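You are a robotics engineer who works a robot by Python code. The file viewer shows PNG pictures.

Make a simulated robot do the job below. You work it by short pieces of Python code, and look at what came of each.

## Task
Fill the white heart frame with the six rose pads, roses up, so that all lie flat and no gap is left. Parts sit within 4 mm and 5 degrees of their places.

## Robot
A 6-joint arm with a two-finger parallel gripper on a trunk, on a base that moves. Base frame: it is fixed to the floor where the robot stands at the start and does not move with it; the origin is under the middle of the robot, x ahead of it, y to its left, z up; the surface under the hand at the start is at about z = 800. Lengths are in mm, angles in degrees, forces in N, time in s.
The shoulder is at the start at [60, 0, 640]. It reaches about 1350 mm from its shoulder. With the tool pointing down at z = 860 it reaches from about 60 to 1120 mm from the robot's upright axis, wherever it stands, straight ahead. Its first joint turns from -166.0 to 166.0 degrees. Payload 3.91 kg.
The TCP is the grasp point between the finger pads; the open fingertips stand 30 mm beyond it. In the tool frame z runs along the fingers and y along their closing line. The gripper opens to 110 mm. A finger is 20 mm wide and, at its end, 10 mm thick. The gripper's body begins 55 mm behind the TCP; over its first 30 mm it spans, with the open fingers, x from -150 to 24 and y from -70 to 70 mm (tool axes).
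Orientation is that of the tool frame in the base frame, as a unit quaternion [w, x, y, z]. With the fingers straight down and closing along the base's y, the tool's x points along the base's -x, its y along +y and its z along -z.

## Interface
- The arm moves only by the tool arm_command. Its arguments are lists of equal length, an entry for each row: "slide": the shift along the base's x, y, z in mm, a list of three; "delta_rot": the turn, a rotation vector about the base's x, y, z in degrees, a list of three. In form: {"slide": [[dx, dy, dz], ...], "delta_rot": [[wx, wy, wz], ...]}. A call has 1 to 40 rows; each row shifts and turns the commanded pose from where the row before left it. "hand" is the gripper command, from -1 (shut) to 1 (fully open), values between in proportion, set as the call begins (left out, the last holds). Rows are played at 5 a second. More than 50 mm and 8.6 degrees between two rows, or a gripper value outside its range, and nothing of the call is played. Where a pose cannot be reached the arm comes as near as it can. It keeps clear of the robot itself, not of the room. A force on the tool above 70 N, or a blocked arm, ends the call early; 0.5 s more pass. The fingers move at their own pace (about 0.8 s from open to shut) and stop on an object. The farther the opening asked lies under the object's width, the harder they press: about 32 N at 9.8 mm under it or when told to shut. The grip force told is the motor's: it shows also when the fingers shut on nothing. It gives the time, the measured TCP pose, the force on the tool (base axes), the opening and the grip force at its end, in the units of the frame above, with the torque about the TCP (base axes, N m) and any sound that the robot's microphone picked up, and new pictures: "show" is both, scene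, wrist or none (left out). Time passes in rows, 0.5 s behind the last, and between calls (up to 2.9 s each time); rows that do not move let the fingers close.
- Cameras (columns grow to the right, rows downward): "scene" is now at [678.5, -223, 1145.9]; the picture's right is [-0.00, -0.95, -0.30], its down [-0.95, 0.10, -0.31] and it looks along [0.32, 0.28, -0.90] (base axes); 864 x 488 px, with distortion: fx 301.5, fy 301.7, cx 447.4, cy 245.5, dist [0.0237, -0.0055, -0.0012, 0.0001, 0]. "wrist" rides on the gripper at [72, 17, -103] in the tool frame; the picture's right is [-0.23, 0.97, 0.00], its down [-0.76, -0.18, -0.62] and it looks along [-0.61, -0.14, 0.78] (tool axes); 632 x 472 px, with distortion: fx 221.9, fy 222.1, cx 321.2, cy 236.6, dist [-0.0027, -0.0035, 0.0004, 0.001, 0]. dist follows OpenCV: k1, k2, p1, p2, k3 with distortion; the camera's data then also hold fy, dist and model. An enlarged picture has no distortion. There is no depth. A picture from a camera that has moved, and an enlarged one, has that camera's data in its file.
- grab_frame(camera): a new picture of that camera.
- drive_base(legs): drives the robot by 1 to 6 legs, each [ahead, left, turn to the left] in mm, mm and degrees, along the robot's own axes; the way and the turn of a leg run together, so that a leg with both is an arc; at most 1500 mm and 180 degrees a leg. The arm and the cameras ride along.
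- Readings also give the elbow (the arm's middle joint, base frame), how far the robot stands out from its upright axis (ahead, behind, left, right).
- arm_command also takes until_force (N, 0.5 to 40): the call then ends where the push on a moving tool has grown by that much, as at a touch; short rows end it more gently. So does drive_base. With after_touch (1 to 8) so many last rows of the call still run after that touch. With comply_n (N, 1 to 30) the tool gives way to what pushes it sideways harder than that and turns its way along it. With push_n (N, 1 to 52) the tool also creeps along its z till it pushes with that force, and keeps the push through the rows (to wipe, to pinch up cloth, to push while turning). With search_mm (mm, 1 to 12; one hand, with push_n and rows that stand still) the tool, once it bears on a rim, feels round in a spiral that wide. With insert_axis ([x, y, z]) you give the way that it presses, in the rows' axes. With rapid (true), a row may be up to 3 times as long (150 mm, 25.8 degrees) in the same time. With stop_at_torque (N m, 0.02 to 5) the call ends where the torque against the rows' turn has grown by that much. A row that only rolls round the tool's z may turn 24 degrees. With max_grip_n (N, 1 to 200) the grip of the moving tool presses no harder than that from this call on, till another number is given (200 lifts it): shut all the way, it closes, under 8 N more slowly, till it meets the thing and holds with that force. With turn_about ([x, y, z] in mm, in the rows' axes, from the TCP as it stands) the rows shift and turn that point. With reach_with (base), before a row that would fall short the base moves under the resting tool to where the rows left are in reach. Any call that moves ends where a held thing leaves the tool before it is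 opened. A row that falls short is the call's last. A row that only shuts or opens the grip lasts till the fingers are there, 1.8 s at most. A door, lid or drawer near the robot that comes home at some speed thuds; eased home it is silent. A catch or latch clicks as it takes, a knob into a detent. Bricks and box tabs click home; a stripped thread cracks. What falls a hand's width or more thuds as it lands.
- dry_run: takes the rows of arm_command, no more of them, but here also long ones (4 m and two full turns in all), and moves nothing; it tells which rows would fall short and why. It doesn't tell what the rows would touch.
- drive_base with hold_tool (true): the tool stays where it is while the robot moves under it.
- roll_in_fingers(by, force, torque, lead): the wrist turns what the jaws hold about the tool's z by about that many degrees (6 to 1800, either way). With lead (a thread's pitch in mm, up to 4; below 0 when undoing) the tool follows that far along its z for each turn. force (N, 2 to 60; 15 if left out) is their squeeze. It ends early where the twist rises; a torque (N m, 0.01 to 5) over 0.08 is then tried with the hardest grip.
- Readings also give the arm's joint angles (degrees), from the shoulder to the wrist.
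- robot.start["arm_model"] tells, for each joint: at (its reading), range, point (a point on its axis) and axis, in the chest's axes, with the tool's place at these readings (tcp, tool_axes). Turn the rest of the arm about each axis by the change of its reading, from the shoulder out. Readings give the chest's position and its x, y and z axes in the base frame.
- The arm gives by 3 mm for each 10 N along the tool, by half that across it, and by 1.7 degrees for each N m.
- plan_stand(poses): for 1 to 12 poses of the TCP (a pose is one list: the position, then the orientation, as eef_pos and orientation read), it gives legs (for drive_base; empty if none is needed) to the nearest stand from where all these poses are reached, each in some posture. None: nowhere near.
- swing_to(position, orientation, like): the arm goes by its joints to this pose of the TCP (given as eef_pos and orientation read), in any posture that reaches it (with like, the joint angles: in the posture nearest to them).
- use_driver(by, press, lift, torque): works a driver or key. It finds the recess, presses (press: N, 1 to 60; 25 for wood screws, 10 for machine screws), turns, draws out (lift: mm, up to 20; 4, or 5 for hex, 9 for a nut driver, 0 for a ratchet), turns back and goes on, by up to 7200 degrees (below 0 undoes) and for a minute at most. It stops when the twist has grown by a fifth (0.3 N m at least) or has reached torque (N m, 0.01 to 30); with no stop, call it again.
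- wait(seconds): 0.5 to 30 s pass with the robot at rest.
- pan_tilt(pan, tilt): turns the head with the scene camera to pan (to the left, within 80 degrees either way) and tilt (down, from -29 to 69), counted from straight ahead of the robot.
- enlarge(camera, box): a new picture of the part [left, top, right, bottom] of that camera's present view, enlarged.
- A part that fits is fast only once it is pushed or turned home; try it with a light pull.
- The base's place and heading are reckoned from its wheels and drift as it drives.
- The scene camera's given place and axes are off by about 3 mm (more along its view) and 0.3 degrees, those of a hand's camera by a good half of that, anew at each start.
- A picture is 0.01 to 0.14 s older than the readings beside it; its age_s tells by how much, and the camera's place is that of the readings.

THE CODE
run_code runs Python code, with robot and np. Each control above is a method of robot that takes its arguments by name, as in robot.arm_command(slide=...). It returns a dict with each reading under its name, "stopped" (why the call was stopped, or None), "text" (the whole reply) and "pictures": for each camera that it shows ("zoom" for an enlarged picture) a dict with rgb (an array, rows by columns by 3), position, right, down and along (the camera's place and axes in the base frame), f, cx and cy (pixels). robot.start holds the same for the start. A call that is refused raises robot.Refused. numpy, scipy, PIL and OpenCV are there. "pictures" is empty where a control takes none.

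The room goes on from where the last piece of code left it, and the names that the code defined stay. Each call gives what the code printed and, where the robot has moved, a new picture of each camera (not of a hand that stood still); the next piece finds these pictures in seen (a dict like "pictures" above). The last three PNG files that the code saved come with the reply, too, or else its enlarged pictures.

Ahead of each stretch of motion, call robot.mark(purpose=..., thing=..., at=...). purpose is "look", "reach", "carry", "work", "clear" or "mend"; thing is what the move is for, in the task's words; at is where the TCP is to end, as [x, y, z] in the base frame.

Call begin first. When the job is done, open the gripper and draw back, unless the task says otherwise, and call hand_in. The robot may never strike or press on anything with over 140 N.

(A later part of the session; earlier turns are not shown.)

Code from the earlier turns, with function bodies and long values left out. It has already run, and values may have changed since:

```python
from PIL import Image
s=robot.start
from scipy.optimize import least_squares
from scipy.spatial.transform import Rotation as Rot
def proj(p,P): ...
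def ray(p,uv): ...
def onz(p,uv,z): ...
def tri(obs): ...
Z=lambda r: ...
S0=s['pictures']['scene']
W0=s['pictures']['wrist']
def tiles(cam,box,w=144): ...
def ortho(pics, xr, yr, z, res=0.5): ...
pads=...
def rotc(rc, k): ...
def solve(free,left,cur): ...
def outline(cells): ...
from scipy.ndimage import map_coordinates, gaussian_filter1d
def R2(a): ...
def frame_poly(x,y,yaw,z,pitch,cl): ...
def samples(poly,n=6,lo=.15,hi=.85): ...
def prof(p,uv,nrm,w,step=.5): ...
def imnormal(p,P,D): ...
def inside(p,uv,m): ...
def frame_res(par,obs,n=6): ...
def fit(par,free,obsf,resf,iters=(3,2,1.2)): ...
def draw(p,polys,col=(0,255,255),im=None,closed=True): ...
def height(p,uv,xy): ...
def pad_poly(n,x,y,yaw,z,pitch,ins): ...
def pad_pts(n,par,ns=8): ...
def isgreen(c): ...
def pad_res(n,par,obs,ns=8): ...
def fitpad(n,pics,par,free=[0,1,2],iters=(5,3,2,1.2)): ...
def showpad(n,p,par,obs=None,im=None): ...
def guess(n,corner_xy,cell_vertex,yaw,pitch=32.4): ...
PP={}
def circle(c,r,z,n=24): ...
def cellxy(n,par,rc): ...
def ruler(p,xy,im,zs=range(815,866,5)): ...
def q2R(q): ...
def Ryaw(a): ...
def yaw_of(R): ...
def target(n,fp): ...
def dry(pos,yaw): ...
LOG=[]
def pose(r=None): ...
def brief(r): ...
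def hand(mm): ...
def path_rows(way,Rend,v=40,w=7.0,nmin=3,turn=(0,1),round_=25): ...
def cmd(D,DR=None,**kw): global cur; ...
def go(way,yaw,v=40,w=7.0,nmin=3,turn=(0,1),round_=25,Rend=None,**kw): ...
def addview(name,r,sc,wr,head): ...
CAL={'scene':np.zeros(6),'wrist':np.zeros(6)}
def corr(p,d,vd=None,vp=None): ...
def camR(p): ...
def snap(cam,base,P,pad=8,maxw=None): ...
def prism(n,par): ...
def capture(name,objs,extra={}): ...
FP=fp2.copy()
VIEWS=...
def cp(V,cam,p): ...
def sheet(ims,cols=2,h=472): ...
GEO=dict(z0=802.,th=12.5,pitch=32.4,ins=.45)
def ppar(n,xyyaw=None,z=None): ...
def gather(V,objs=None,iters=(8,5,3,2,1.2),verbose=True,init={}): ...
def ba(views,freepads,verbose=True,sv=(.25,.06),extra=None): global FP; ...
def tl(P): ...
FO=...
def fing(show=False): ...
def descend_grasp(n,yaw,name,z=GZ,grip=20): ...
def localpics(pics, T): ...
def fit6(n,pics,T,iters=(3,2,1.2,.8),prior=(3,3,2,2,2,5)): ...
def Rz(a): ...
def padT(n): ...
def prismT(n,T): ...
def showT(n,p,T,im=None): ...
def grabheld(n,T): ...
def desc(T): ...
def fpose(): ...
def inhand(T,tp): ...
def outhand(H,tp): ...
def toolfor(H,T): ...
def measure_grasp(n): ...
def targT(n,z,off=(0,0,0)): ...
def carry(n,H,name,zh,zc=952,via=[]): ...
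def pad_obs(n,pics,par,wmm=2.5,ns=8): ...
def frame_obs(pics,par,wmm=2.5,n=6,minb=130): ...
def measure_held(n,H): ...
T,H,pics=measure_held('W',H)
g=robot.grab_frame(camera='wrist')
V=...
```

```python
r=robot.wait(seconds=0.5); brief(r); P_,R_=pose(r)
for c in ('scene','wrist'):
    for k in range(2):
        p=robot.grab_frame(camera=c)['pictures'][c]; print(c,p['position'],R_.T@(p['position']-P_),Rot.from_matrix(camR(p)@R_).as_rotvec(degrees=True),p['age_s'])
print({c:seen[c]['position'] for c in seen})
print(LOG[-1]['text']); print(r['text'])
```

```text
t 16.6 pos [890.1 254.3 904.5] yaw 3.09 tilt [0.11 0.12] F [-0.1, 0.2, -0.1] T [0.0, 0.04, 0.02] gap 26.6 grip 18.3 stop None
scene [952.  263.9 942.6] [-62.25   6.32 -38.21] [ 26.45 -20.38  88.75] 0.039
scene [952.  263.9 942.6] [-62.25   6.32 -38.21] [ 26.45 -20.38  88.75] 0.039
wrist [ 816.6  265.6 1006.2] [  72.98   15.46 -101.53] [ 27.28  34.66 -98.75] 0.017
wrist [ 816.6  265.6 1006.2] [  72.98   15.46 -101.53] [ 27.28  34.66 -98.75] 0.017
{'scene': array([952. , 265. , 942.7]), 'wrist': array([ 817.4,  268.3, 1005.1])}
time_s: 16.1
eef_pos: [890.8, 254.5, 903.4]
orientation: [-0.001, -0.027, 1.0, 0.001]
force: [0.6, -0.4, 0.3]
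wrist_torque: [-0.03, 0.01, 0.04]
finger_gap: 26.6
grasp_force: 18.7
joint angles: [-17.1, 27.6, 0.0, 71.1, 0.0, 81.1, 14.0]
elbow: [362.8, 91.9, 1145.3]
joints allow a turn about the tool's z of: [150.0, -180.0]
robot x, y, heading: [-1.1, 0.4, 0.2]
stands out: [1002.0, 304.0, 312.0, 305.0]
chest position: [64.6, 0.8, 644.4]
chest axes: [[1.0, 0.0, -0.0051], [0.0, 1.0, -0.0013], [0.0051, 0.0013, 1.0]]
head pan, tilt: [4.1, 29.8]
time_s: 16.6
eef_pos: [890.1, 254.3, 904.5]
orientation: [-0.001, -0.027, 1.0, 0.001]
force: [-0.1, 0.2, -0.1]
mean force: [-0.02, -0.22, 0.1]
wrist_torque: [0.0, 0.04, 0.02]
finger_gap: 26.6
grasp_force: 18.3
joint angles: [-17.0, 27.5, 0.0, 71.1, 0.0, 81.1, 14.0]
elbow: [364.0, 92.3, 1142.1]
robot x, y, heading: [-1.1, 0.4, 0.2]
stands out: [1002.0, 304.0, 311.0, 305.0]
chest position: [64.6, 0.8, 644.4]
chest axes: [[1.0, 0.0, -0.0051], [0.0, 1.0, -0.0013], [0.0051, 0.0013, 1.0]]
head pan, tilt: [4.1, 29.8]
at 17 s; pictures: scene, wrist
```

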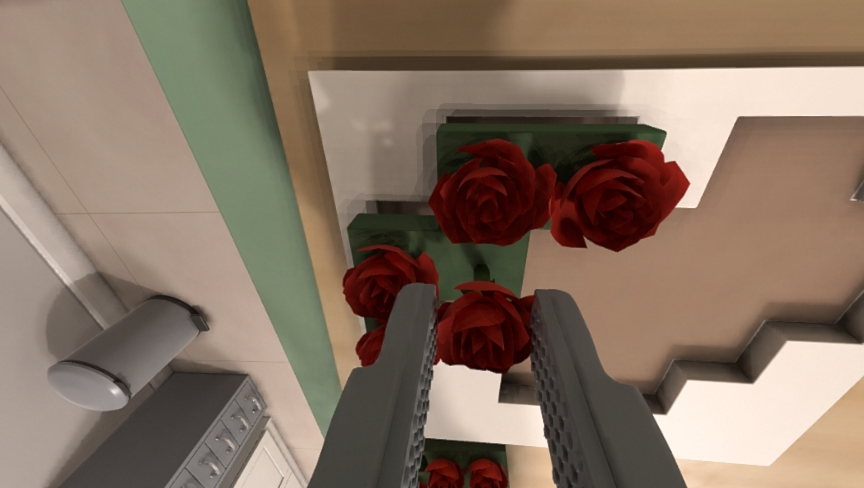

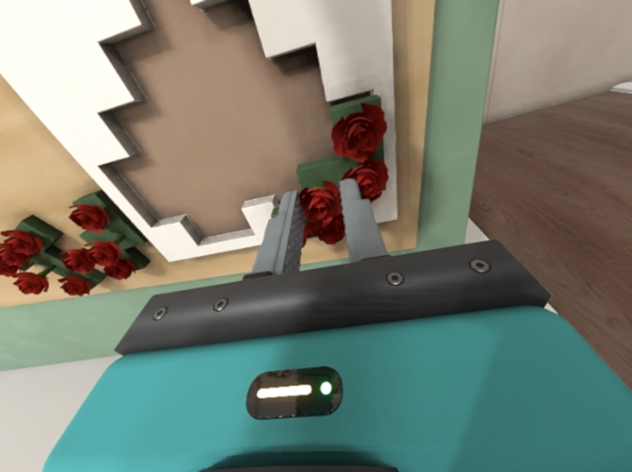

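```python
cur=r
NOM={}
RD_=[]
for rr in [s,LOG[0]]:
    P_,R_=pose(rr)
    for c,p in rr['pictures'].items(): RD_.append(('scene0' if c=='scene' else c,R_.T@(p['position']-P_),camR(p)@R_))
for V in VIEWS[1:]:
    P_,R_=V['pose']
    for c,p in V['base'].items(): RD_.append((c,R_.T@(p['position']-P_),camR(p)@R_))
P_,R_=pose()
for c in ('scene','wrist'):
    p=robot.grab_frame(camera=c)['pictures'][c]; RD_.append((c,R_.T@(p['position']-P_),camR(p)@R_))
for c in ('scene0','scene','wrist'):
    NOM[c]=(np.mean([a for k,a,b in RD_ if k==c],0),Rot.from_matrix([b for k,a,b in RD_ if k==c]).mean().as_matrix()); print(c,NOM[c][0])
def fuse(r,bases):
    P_,R_=pose(r); R=Rot.from_matrix([R_]+[camR(p).T@NOM[c][1] for c,p in bases.items()]).mean(weights=[.5]+[1]*len(bases)).as_matrix()
    return np.mean([P_]+[p['position']-R@NOM[c][0] for c,p in bases.items()],0),R
def rig(p,cam,tp):
    q=dict(p); q['position']=tp[0]+tp[1]@NOM[cam][0]; R=NOM[cam][1]@tp[1].T; q['_R']=R; q['right'],q['down'],q['along']=R; return q
CAL={'scene':np.zeros(6),'wrist':np.zeros(6),'scene0':np.zeros(6)}
def cp(V,cam,p):
    k='scene0' if (cam=='scene' and V['name']=='start') else cam
    return corr(rig(p,k,V['pose']),CAL[k],V['d'],V['pose'][0])
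def capture(name,objs,held=None,keep=True):
    V=dict(name=name,pics=[],r=cur,base={},d=np.zeros(6))
    for cam in ('scene','wrist'): V['base'][cam]=robot.grab_frame(camera=cam)['pictures'][cam]
    V['pose']=fuse(cur,V['base'])
    for cam in ('scene','wrist'):
        base=cp(V,cam,V['base'][cam])
        for o in objs:
            P=frame_poly(*FP) if o=='F' else prism(o,PP[o])
            for p in snap(cam,base,P): V['pics'].append((cam,o,p))
        if held:
            V.setdefault('held',[]).extend((cam,p) for p in snap(cam,base,prismT(held[0],outhand(held[1],V['pose'])),pad=14,maxw=400 if cam=='scene' else 200))
    if keep: VIEWS.append(V)
    return V
def vpose(V):
    M=Rot.from_rotvec(V['d'][3:],degrees=True).as_matrix(); return V['pose'][0]+V['d'][:3],M@V['pose'][1]
VIEWS[0]['pose']=fuse(s,{'scene0':S0,'wrist':W0})
for V in VIEWS[1:]: V['pose']=fuse(V['r'],V['base'])
for V in VIEWS: V['d']=np.zeros(6)
def fing(show=False):
    A=[];b=[]; I=(np.zeros(3),np.eye(3))
    for cam,p,uv,(sx,sy) in FO:
        c=corr(rig(p,cam,I),CAL[cam]); o=c['position']; d=ray(c,uv)[0]; M=np.eye(3)-np.outer(d,d)
        A.append(M@np.diag([sx,sy,1.])/.2); b.append(M@o/.2)
    A.append(np.diag([1/.5,1/1.,1/.5])); b.append(np.array([10/.5,26.5/1.,30/.5]))
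    A=np.vstack(A); b=np.concatenate(b); x=np.linalg.lstsq(A,b,rcond=None)[0]
    if show: print('finger',x,(A@x-b))
    return A@x-b
def ba(views,freepads,verbose=True,sv=(.45,.06),extra=fing):
    names=list(freepads)
    def pack():
        return np.r_[CAL['scene'],CAL['wrist'],CAL['scene0'],FP[:4],FP[5],[GEO[k] for k in ('z0','th','pitch','ins')],np.concatenate([PP[n][:3] for n in names]+[np.zeros(0)]),np.concatenate([V['d'] for V in views])]
    def unpack(x):
        CAL['scene']=x[:6].copy(); CAL['wrist']=x[6:12].copy(); CAL['scene0']=x[12:18].copy(); FP[:4]=x[18:22]; FP[5]=x[22]
        for k,v in zip(('z0','th','pitch','ins'),x[23:27]): GEO[k]=v
        FP[4]=GEO['pitch']
        for j,n in enumerate(names): PP[n]=ppar(n,x[27+3*j:30+3*j])
        o=27+3*len(names)
        for j,V in enumerate(views): V['d']=x[o+6*j:o+6*j+6].copy()
    def res(x,detail=False):
        unpack(x); out=[]; FPt=samples(frame_poly(*FP),6)[0]; PPt={n:pad_pts(n,ppar(n))[0] for n in names}
        for V in views:
            c0s={}
            for (cam,o),obs in V['obs'].items():
                if o!='F' and o not in names: continue
                P=FPt if o=='F' else PPt[o]; rr=[]
                if cam not in c0s: c0s[cam]=cp(V,cam,obs[0][0])
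                for p,i,q,nr,sc in obs:
                    c=dict(c0s[cam]); c['f'],c['cx'],c['cy']=p['f'],p['cx'],p['cy']
                    rr.append(((proj(c,P[i])-q)*nr).sum(1)/sc)
                rr=np.concatenate(rr)
                if detail: print(V['name'],cam,o,len(rr),'med %.2f mean %.2f'%(np.median(abs(rr)),np.median(rr)))
                out.append(rr/.15*min(1,np.sqrt(40/len(rr))))
        pri=np.r_[x[:3]/[2.5,2.5,4],x[3:6]/.3,x[6:9]/[1.6,1.6,2.5],x[9:12]/.18,(x[12:15]-x[:3])/.7,(x[15:18]-x[3:6])/.08,np.concatenate([V['d']/np.repeat(sv,3) for V in views])]
        if extra: pri=np.r_[pri,extra()]
        r=np.concatenate(out); r=np.sign(r)*np.sqrt(2*np.log1p(r*r/2)*1.0)
        return np.r_[r,pri]
    r=least_squares(res,pack(),max_nfev=25); res(r.x,verbose)
    sd=np.sqrt(np.diag(np.linalg.pinv(r.jac.T@r.jac)))
    print('scene',CAL['scene'],sd[:6]); print('wrist',CAL['wrist'],sd[6:12]); print('scene0',CAL['scene0']); print('frame',FP,sd[18:23]); print({k:round(float(v),2) for k,v in GEO.items()},sd[23:27])
    for j,n in enumerate(names): print(n,PP[n][:3],sd[27+3*j:30+3*j])
    for V in views: print(V['name'],V['d'])
V=capture('placeW2',['F','Z','P'],held=('W',H))
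for VV in VIEWS: gather(VV,iters=(4,3,2,1.2),verbose=False)
import io,contextlib
with contextlib.redirect_stdout(io.StringIO()): ba(VIEWS,list(pads),verbose=False)
for VV in VIEWS: gather(VV,iters=(2,1.2,.8),verbose=False)
ba(VIEWS,list(pads))
def heldfit(V,n,H):
    tp=vpose(V); pics=[cp(V,c,p) for c,p in V['held']]
    T=fit6(n,pics,outhand(H,tp),iters=(4,3,2,1.2,.8)); H=inhand(T,tp); print(desc(T),'| in hand',H[0]); return T,H,pics
T,H,pics=heldfit(V,'W',H); print('target',desc(targT('W',815)))
Image.fromarray(sheet([draw(p,[frame_poly(*FP)],(255,0,255),showT('W',p,T)) for p in pics],2)).save('p.png')
```

```text
scene0 [-138.2    22.92  -56.44]
scene [-61.97   6.8  -39.01]
wrist [  72.65   16.44 -102.47]
start scene F 200 med 0.05 mean 0.01
start scene L 35 med 0.06 mean -0.04
start scene P 29 med 0.04 mean 0.03
start scene S 32 med 0.06 mean -0.03
start scene T 28 med 0.04 mean 0.01
start scene W 76 med 0.05 mean -0.03
start scene Z 60 med 0.05 mean 0.02
start wrist F 249 med 0.06 mean 0.04
start wrist L 32 med 0.09 mean 0.06
start wrist P 13 med 0.03 mean 0.02
start wrist S 29 med 0.21 mean 0.03
hoverW scene S 27 med 0.09 mean -0.06
hoverW scene T 22 med 0.04 mean -0.03
hoverW wrist T 29 med 0.03 mean 0.02
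hoverW wrist W 36 med 0.04 mean 0.01
hoverW scene W 16 med 0.08 mean -0.05
placeW scene F 52 med 0.06 mean -0.05
placeW scene P 8 med 0.02 mean 0.00
placeW wrist F 112 med 0.07 mean 0.01
placeW wrist Z 21 med 0.09 mean 0.07
placeW2 scene F 54 med 0.04 mean -0.04
placeW2 scene P 8 med 0.02 mean 0.02
placeW2 wrist F 111 med 0.09 mean 0.02
placeW2 wrist Z 20 med 0.10 mean 0.08
scene [ 1.14 -0.99 -0.15  0.14  0.17 -0.  ] [0.12 0.24 0.39 0.04 0.04 0.04]
wrist [ 0.92  0.75  0.82  0.06 -0.03 -0.05] [0.14 0.31 0.35 0.04 0.04 0.04]
scene0 [ 0.88 -1.36  0.37  0.21  0.05  0.03]
frame [862.06 187.33   3.13 828.22  32.02   0.57] [0.3  0.29 0.04 0.5  0.02]
{'z0': 808.3, 'th': 11.81, 'pitch': 32.02, 'ins': 0.72} [0.51 0.06 0.03 0.02]
Z [927.22  16.74   7.65] [0.28 0.27 0.07]
T [950.16 -85.15  23.07] [0.29 0.28 0.06]
W [ 870.47 -287.88  -16.1 ] [0.33 0.32 0.06]
L [ 716.68 -320.65   33.89] [0.34 0.34 0.07]
S [ 676.35 -213.79    8.78] [0.31 0.3  0.07]
P [653.7  252.79  11.37] [0.33 0.33 0.07]
start [ 0.3  -0.34 -0.    0.07  0.   -0.04]
hoverW [-0.17  0.19 -0.05 -0.01  0.04 -0.  ]
placeW [-0.32 -0.02  0.43 -0.04  0.01 -0.01]
placeW2 [ 0.19  0.17 -0.37 -0.02 -0.04 -0.  ]
fit6 W n 65 med 0.07 delta [ 0.61 -1.   -0.1   0.34 -0.35  0.21] sd [0.06 0.04 0.1  0.24 0.39 0.06]
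pos [891.21 254.08 838.91] yaw 3.18 tilt [ 0.11 -0.58] | in hand [-0.98  0.01 64.64]
target pos [890.54 253.02 815.  ] yaw 3.13 tilt [0. 0.]
at 17 s; pictures: p.png
```

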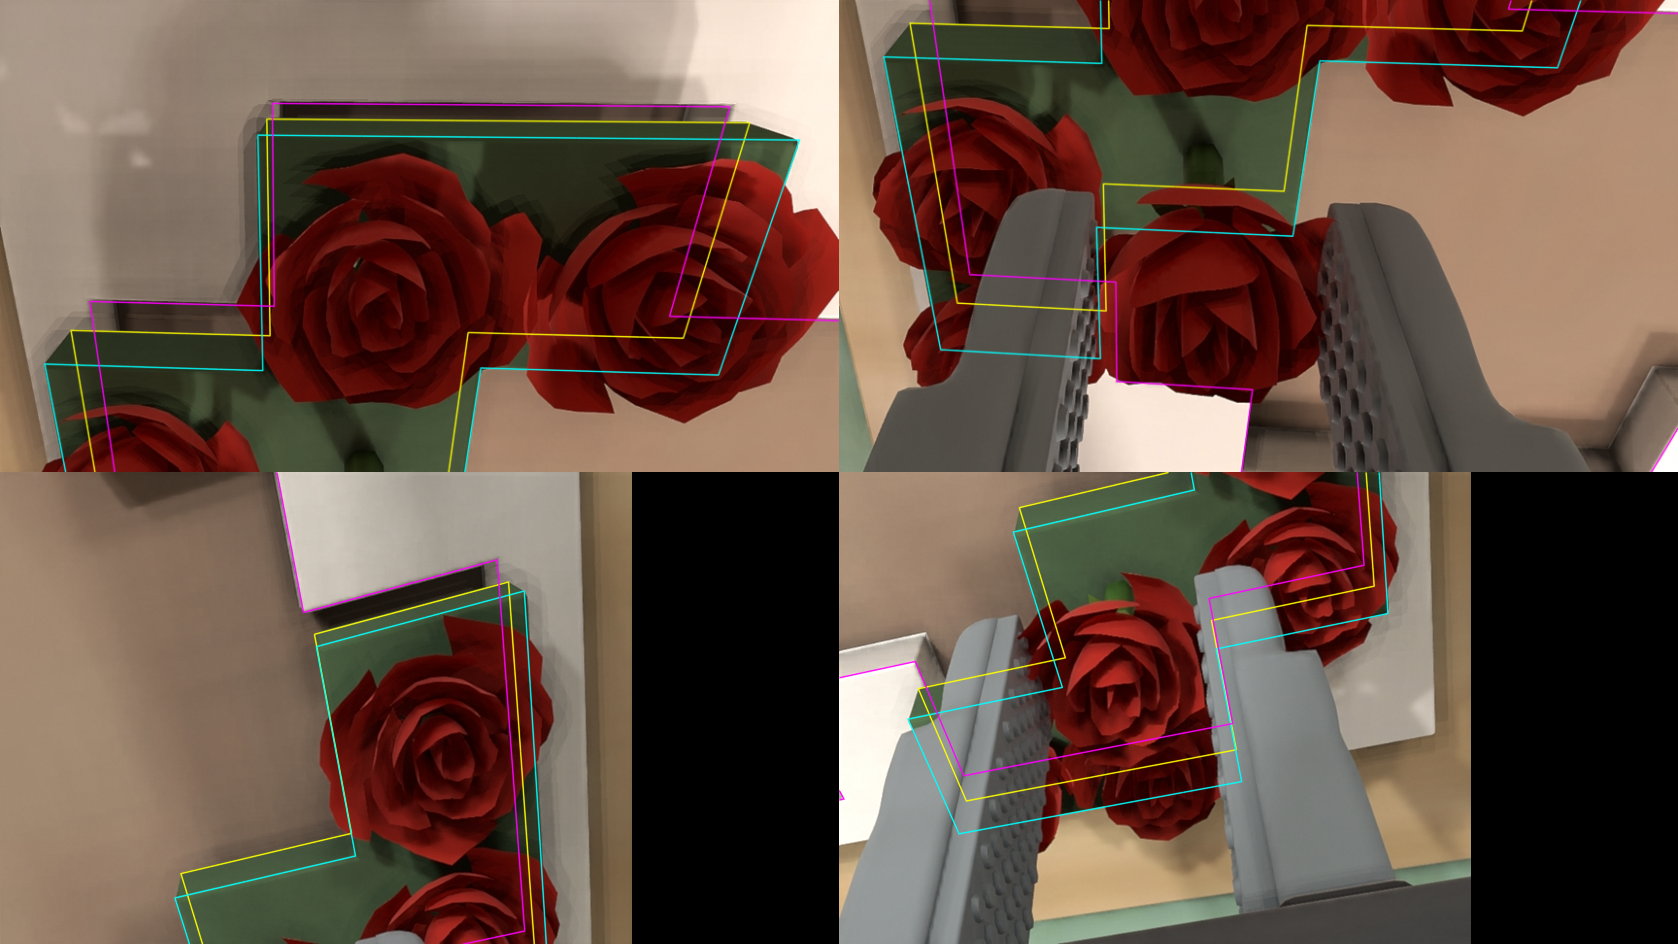

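```python
def correct(T,Tg,V,nrow=3,settle=2,tilt=False,dz_first=0.0,**kw):
    # relative move that takes the held pad from T to Tg; the side shift is done first
    tp=vpose(V); dR=Tg[1]@T[1].T; rv=Rot.from_matrix(dR).as_rotvec(degrees=True)
    if not tilt: rv[:2]=0
    dR=Rot.from_rotvec(rv,degrees=True).as_matrix()
    d=Tg[0]+dR@(tp[0]-T[0])-tp[0]
    u=np.linspace(0,1,nrow+1); ez=np.diff((1-np.cos(np.pi*u))/2); k=max(1,min(2,nrow-1)); exy=np.r_[np.ones(k)/k,np.zeros(nrow-k)]
    D=np.c_[exy*d[0],exy*d[1],ez*d[2]]; DR=exy[:,None]*rv
    D=np.r_[D,np.zeros((settle,3))]; DR=np.r_[DR,np.zeros((settle,3))]
    print('move',d,rv); return cmd(D,DR,**kw)
def locate(V,prior=(1.5,.08),iters=(3,2,1.2,.8)):
    # tool pose of this view from the frame's edges
    raw=[(c,p) for c,o,p in V['pics'] if o=='F']; P=samples(frame_poly(*FP),6)[0]
    for w in iters:
        pics=[]
        for c,p in raw: q=cp(V,c,p); q['raw']=(c,p); pics.append(q)
        obs=frame_obs(pics,FP,w)
        def f(x):
            V['d']=x; r=np.concatenate([((proj(cp(V,*p['raw']),P[i])-q)*nr).sum(1)/sc for p,i,q,nr,sc in obs])/.15
            return np.r_[np.sign(r)*np.sqrt(2*np.log1p(r*r/2)),x/np.repeat(prior,3)]
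        r=least_squares(f,V['d']); V['d']=r.x
    sd=np.sqrt(np.diag(np.linalg.inv(r.jac.T@r.jac)))
    print('locate n',len(r.fun)-6,'med %.2f'%(np.median(abs(r.fun[:-6]))*.15),'d',V['d'],'sd',sd)
def check(n,H,name,save=True):
    V=capture(name,['F'],held=(n,H),keep=False); locate(V); T,H,pics=heldfit(V,n,H); Tg=targT(n,815)
    print('off target',T[0][:2]-Tg[0][:2],'yaw %.2f'%Rot.from_matrix(T[1]@Tg[1].T).as_rotvec(degrees=True)[2],'bottom z %.1f'%T[0][2])
    if save: Image.fromarray(sheet([draw(p,[frame_poly(*FP)],(255,0,255),showT(n,p,T)) for p in pics],2,400)).save('p.png')
    return V,T,H
r=correct(T,targT('W',831),V)
V,T,H=check('W',H,'W2')
```

```text
move [-0.67 -1.06 -7.91] [ 0.    0.   -0.05]
t 17.7 pos [890.5 253.5 894.6] yaw 3.09 tilt [0.11 0.12] F [0.0, 0.2, 0.2] T [-0.01, -0.01, -0.03] gap 26.6 grip 18.6 stop None
locate n 172 med 0.05 d [-0.34 -0.77  0.11 -0.06  0.05 -0.01] sd [0.06 0.04 0.04 0.02 0.02 0.02]
fit6 W n 53 med 0.05 delta [-0.19  0.02  0.25 -0.21  0.43  0.05] sd [0.05 0.04 0.09 0.24 0.33 0.07]
pos [890.63 252.69 830.85] yaw 3.19 tilt [-0.13 -0.08] | in hand [-0.79  0.04 64.39]
off target [ 0.09 -0.32] yaw 0.06 bottom z 830.8
at 18 s; pictures: scene, wrist, p.png
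```

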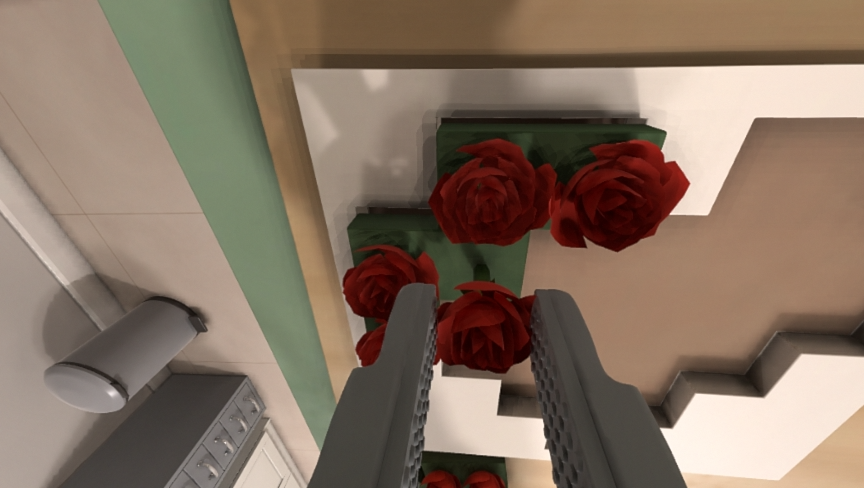

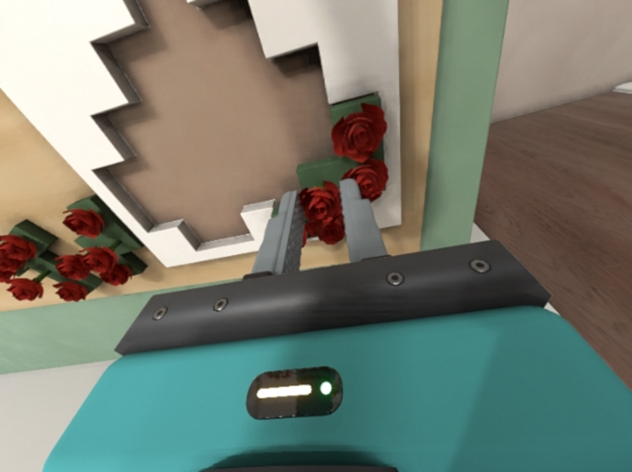

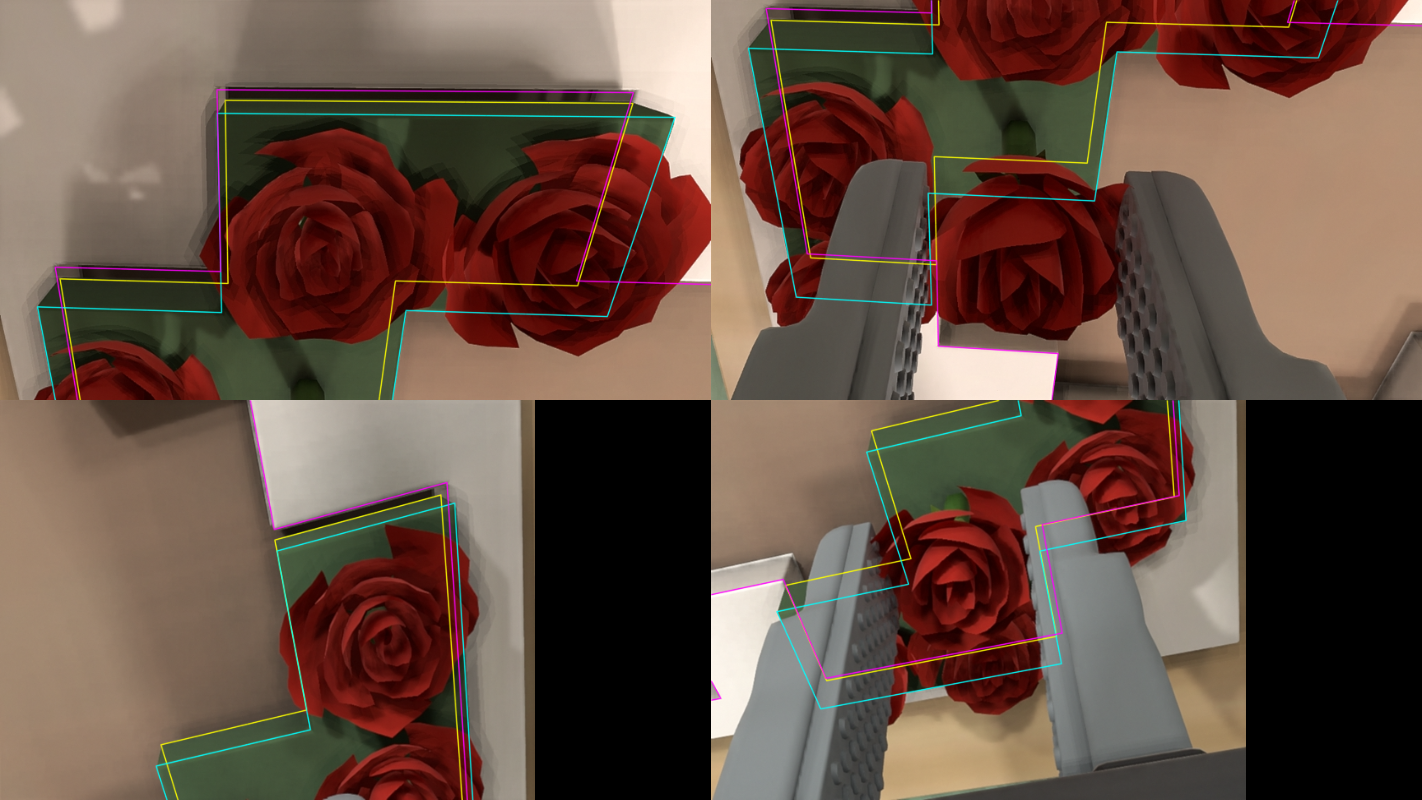

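```python
r=correct(T,targT('W',813.5,(.2,.3,0)),V,nrow=5,settle=0,until_force=3)
V,T,H=check('W',H,'W3')
```

```text
move [  0.11   0.63 -17.35] [ 0.    0.   -0.06]
t 19.4 pos [889.8 252.5 880.7] yaw 3.09 tilt [0.11 0.12] F [-0.2, -0.2, 0.7] T [0.06, 0.01, 0.0] gap 26.6 grip 18.8 stop stopped in row 5: the force on the tool changed by as much as was asked; the commanded pose now lies on the row's line, as far along as the tool got
locate n 179 med 0.06 d [ 0.5   0.57 -0.2  -0.03 -0.   -0.06] sd [0.05 0.03 0.04 0.02 0.02 0.01]
fit6 W n 56 med 0.05 delta [-0.04  0.11  0.1   0.71 -0.71 -0.13] sd [0.07 0.07 0.09 0.46 0.63 0.07]
pos [890.52 253.61 816.19] yaw 3.05 tilt [ 0.69 -0.83] | in hand [-0.76  0.15 64.29]
off target [-0.02  0.59] yaw -0.07 bottom z 816.2
at 19 s; pictures: scene, wrist, p.png
```

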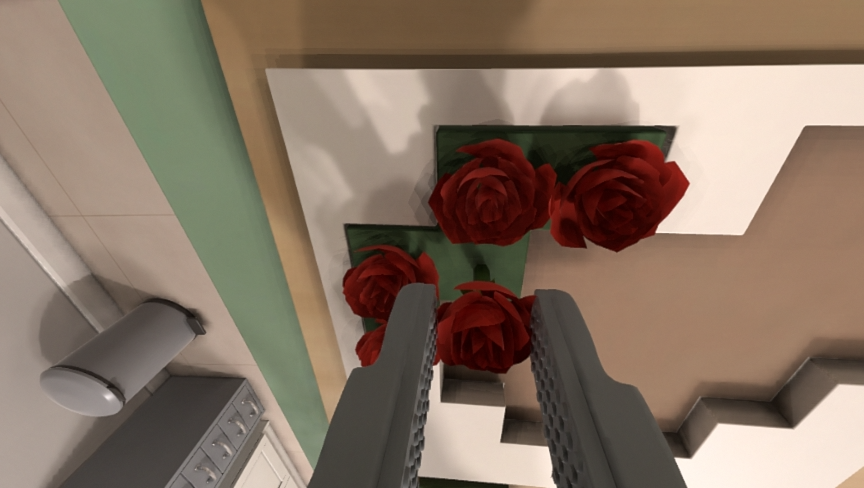

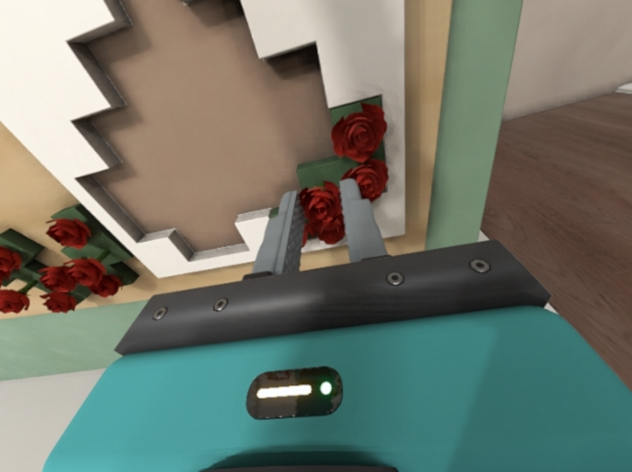

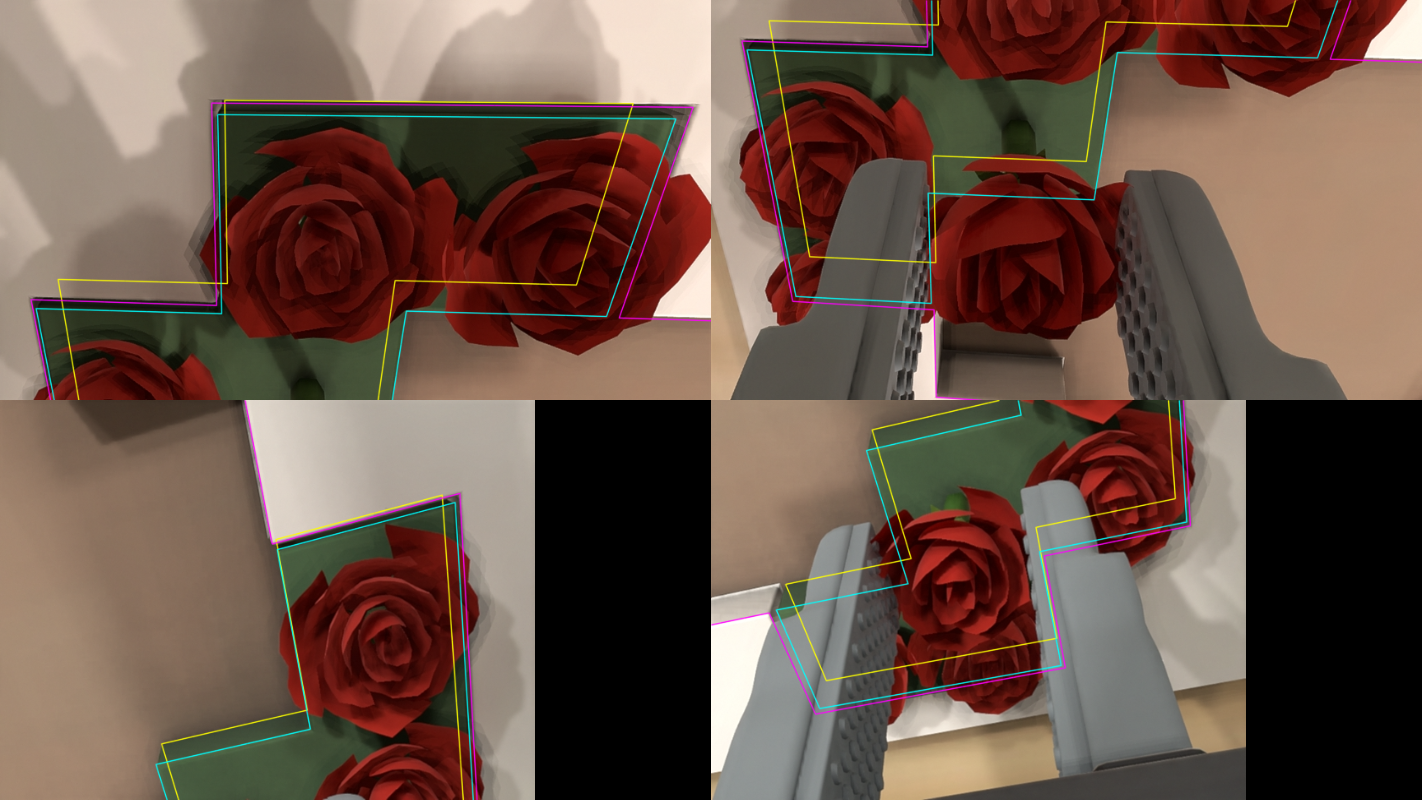

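```python
PLACED={'W':T}; FLOOR=816.2; GZ=874.5
NAME={n:'rose pad (%s shape)'%n for n in pads}
EST=None
_pose=pose
def go2(start,way,yaw,v=40,w=7.0,turn=(0,1),round_=25,settle=0,**kw):
    global pose
    pose=lambda r=None:(start if r is None else _pose(r))
    try: D,DR=path_rows(way,Ryaw(yaw),v,w,3,turn,round_)
    finally: pose=_pose
    D=np.r_[D,np.zeros((settle,3))]; DR=np.r_[DR,np.zeros((settle,3))]
    return cmd(D,DR,**kw)
def release_and_reach(prev,V,n,yaw,open_=46,zt=940,turn=(.15,.8)):
    tp=vpose(V); p=tp[0]
    robot.mark(purpose='clear',thing=NAME[prev],at=[float(p[0]),float(p[1]),float(zt)])
    cmd([[0,0,0]],hand=hand(open_))
    xy=PP[n][:2]
    robot.mark(purpose='reach',thing=NAME[n],at=[float(xy[0]),float(xy[1]),GZ])
    return go2(tp,[[p[0],p[1],zt],[xy[0],xy[1],zt],[xy[0],xy[1],GZ]],yaw,v=38,turn=turn,round_=20,settle=1)
def lookpad(n,name):
    V=capture(name,[n],keep=False); tp=vpose(V); pics=[cp(V,c,p) for c,o,p in V['pics']]
    T=fit6(n,pics,padT(n),iters=(4,3,2,1.2,.8),prior=(3,3,2,.3,.3,3)); H=inhand(T,tp); print(desc(T),'| in hand',H[0],'rel yaw %.2f'%(yaw_of(tp[1])-np.degrees(np.arctan2(T[1][1,0],T[1][0,0]))))
    Image.fromarray(sheet([showT(n,p,T) for p in pics],2,400)).save('p.png'); return V,T,H
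r=release_and_reach('W',V,'T',PP['T'][2]-90)
V,T,H=lookpad('T','preT')
```

```text
t 20.1 pos [889.8 252.2 880.6] yaw 3.09 tilt [0.11 0.12] F [-0.3, 0.0, 0.3] T [0.01, 0.0, -0.01] gap 45.6 grip 0.0 stop None
t 25.8 pos [949.1 -85.4 875.1] yaw -67.16 tilt [-0.03  0.16] F [0.9, -0.4, 0.1] T [0.03, 0.02, -0.02] gap 45.7 grip 0.1 stop None
fit6 T n 38 med 0.14 delta [-0.07  0.65  2.01 -0.14  0.51 -0.03] sd [0.08 0.05 0.13 0.28 0.23 0.07]
pos [950.1  -84.5  810.31] yaw 23.04 tilt [-0.14  0.51] | in hand [ 1.29  0.9  64.75] rel yaw -90.17
at 26 s; pictures: scene, wrist, p.png
```

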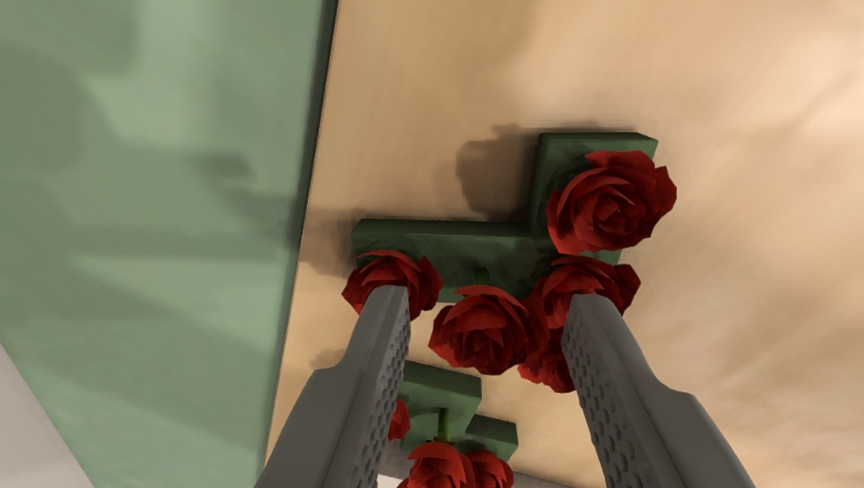

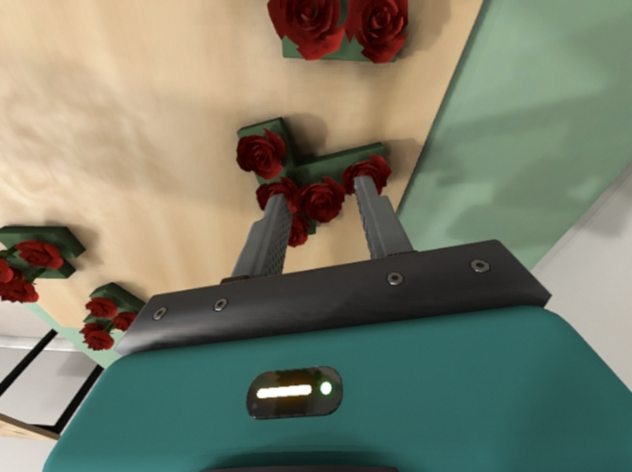

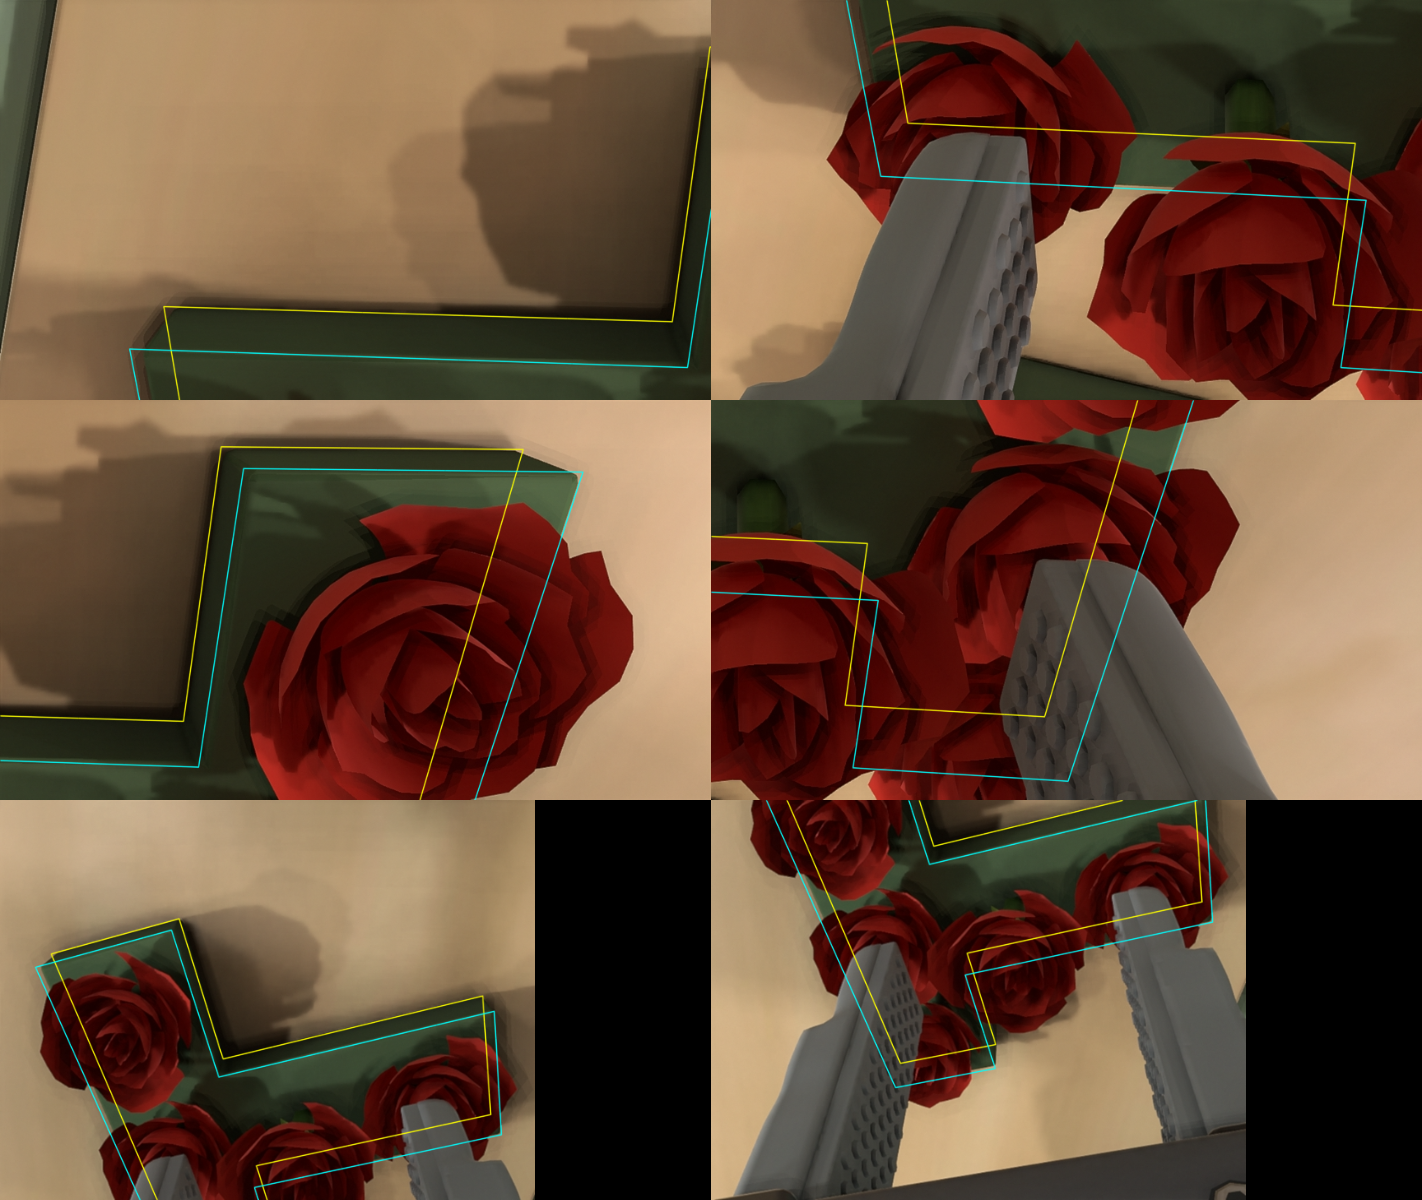

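```python
def grip_and_carry(n,V,H,zh=875,zc=960,turn=(.2,.85)):
    tp=vpose(V); r=cmd([[0,0,0]],hand=-1,max_grip_n=20)
    if not 20<r['finger_gap']<31: print('unexpected gap'); return r,H
    H=(np.array([H[0][0],0,H[0][2]]),H[1])
    tt=toolfor(H,targT(n,zh)); p=tp[0]; yaw=yaw_of(tt[1]); q=targT(n,zh)[0]-Ryaw(yaw)@H[0]
    robot.mark(purpose='carry',thing=NAME[n],at=[float(q[0]),float(q[1]),float(q[2]-zh+FLOOR)])
    return go2(tp,[[p[0],p[1],zc],[q[0],q[1],zc],q],yaw,v=38,turn=turn,round_=16,settle=2),H
r,H=grip_and_carry('T',V,H)
V,T,H=check('T',H,'T1')
```

```text
t 27.2 pos [948.8 -84.9 875.4] yaw -67.16 tilt [-0.    0.41] F [-0.8, -0.7, 0.8] T [-0.02, -0.04, -0.02] gap 26.2 grip 18.5 stop None
t 33.5 pos [894.6 190.  938.3] yaw 3.09 tilt [-0.34 -0.01] F [-0.2, 0.0, 0.1] T [-0.02, -0.02, -0.02] gap 26.2 grip 19.0 stop None
locate n 124 med 0.08 d [ 0.17  0.18  0.52 -0.04  0.04 -0.04] sd [0.07 0.09 0.06 0.03 0.03 0.02]
fit6 T n 61 med 0.06 delta [ 1.85  0.44 -2.17  0.82 -0.21  0.15] sd [0.03 0.05 0.09 0.25 0.22 0.05]
pos [895.77 189.73 872.8 ] yaw 93.43 tilt [ 0.18 -0.2 ] | in hand [-0.58  0.35 66.92]
off target [1.74 0.66] yaw 0.30 bottom z 872.8
at 34 s; pictures: scene, wrist, p.png
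```

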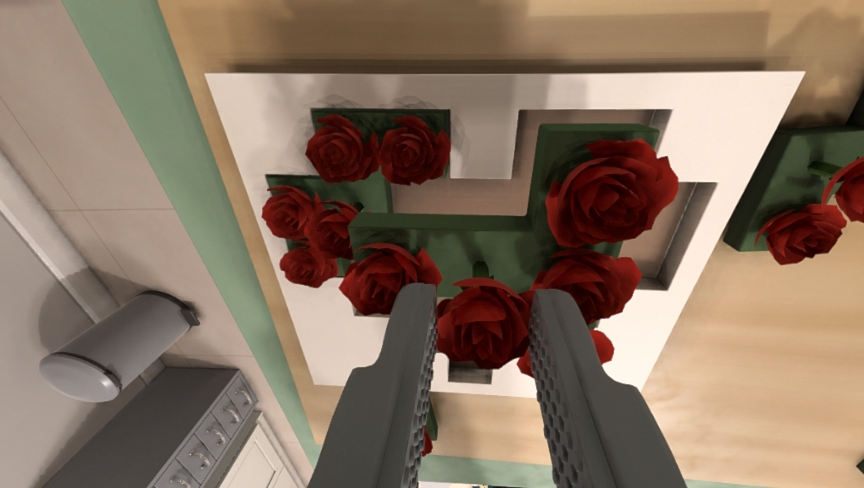

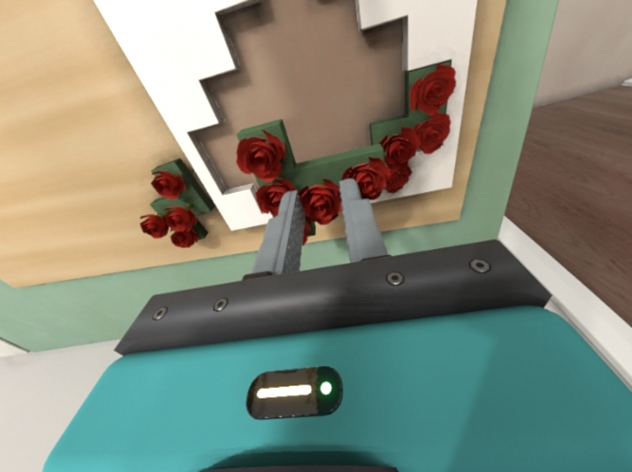

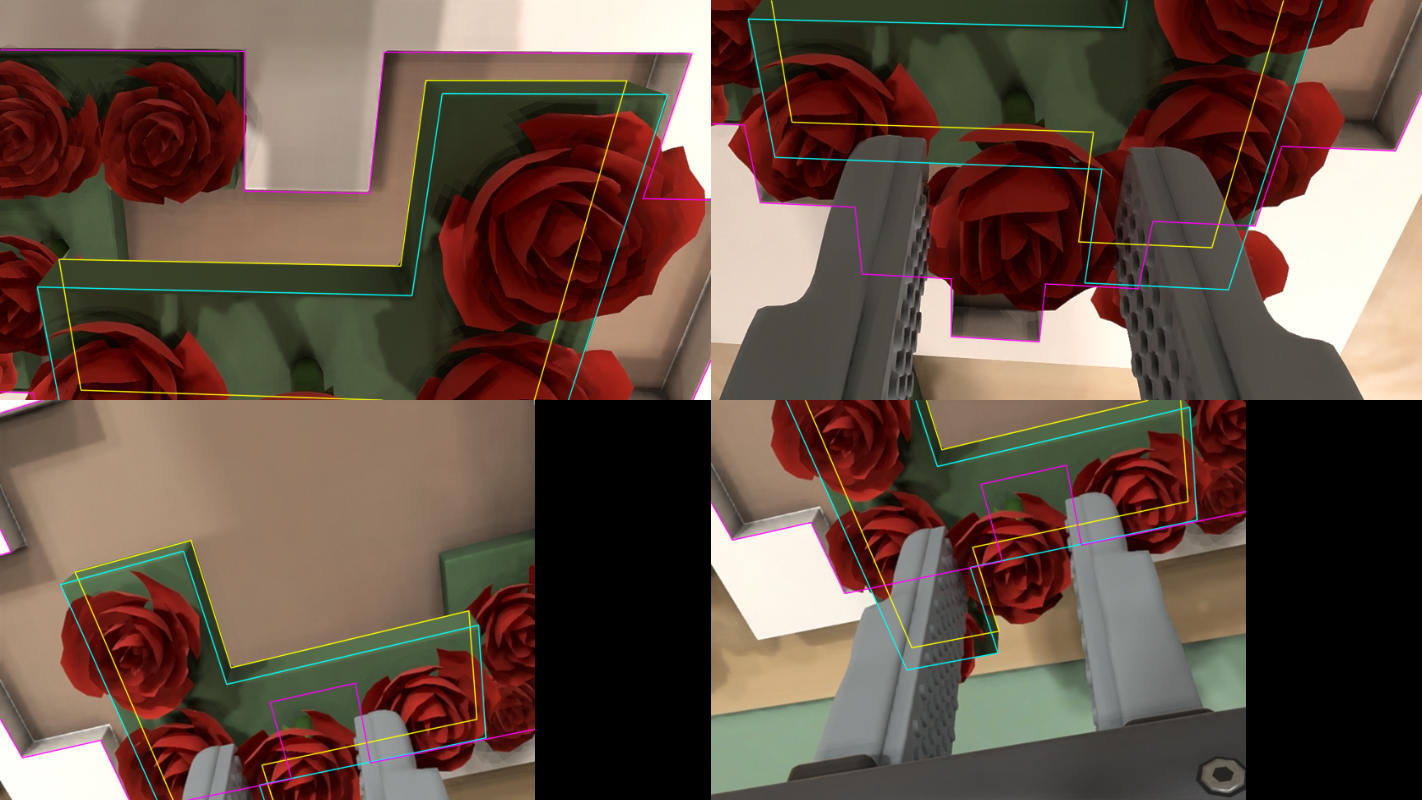

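```python
r=correct(T,targT('T',831.5,(.2,0,0)),V,nrow=7,settle=2,until_force=3)
V,T,H=check('T',H,'T2')
```

```text
move [ -1.54  -0.66 -41.3 ] [ 0.   0.  -0.3]
t 36.0 pos [893.8 190.8 897.6] yaw 3.09 tilt [-0.34 -0.01] F [0.1, 0.0, -0.4] T [0.0, 0.0, -0.01] gap 26.2 grip 19.4 stop None
locate n 133 med 0.10 d [ 0.08 -0.43  0.27 -0.01 -0.01 -0.03] sd [0.05 0.06 0.04 0.03 0.02 0.02]
fit6 T n 41 med 0.04 delta [-0.21  0.18  0.37  0.13 -0.02 -0.01] sd [0.07 0.06 0.2  0.41 0.26 0.08]
pos [894.14 190.48 831.73] yaw 93.44 tilt [ 0.32 -0.22] | in hand [-0.38  0.54 66.55]
off target [0.11 1.41] yaw 0.32 bottom z 831.7
at 36 s; pictures: scene, wrist, p.png
```

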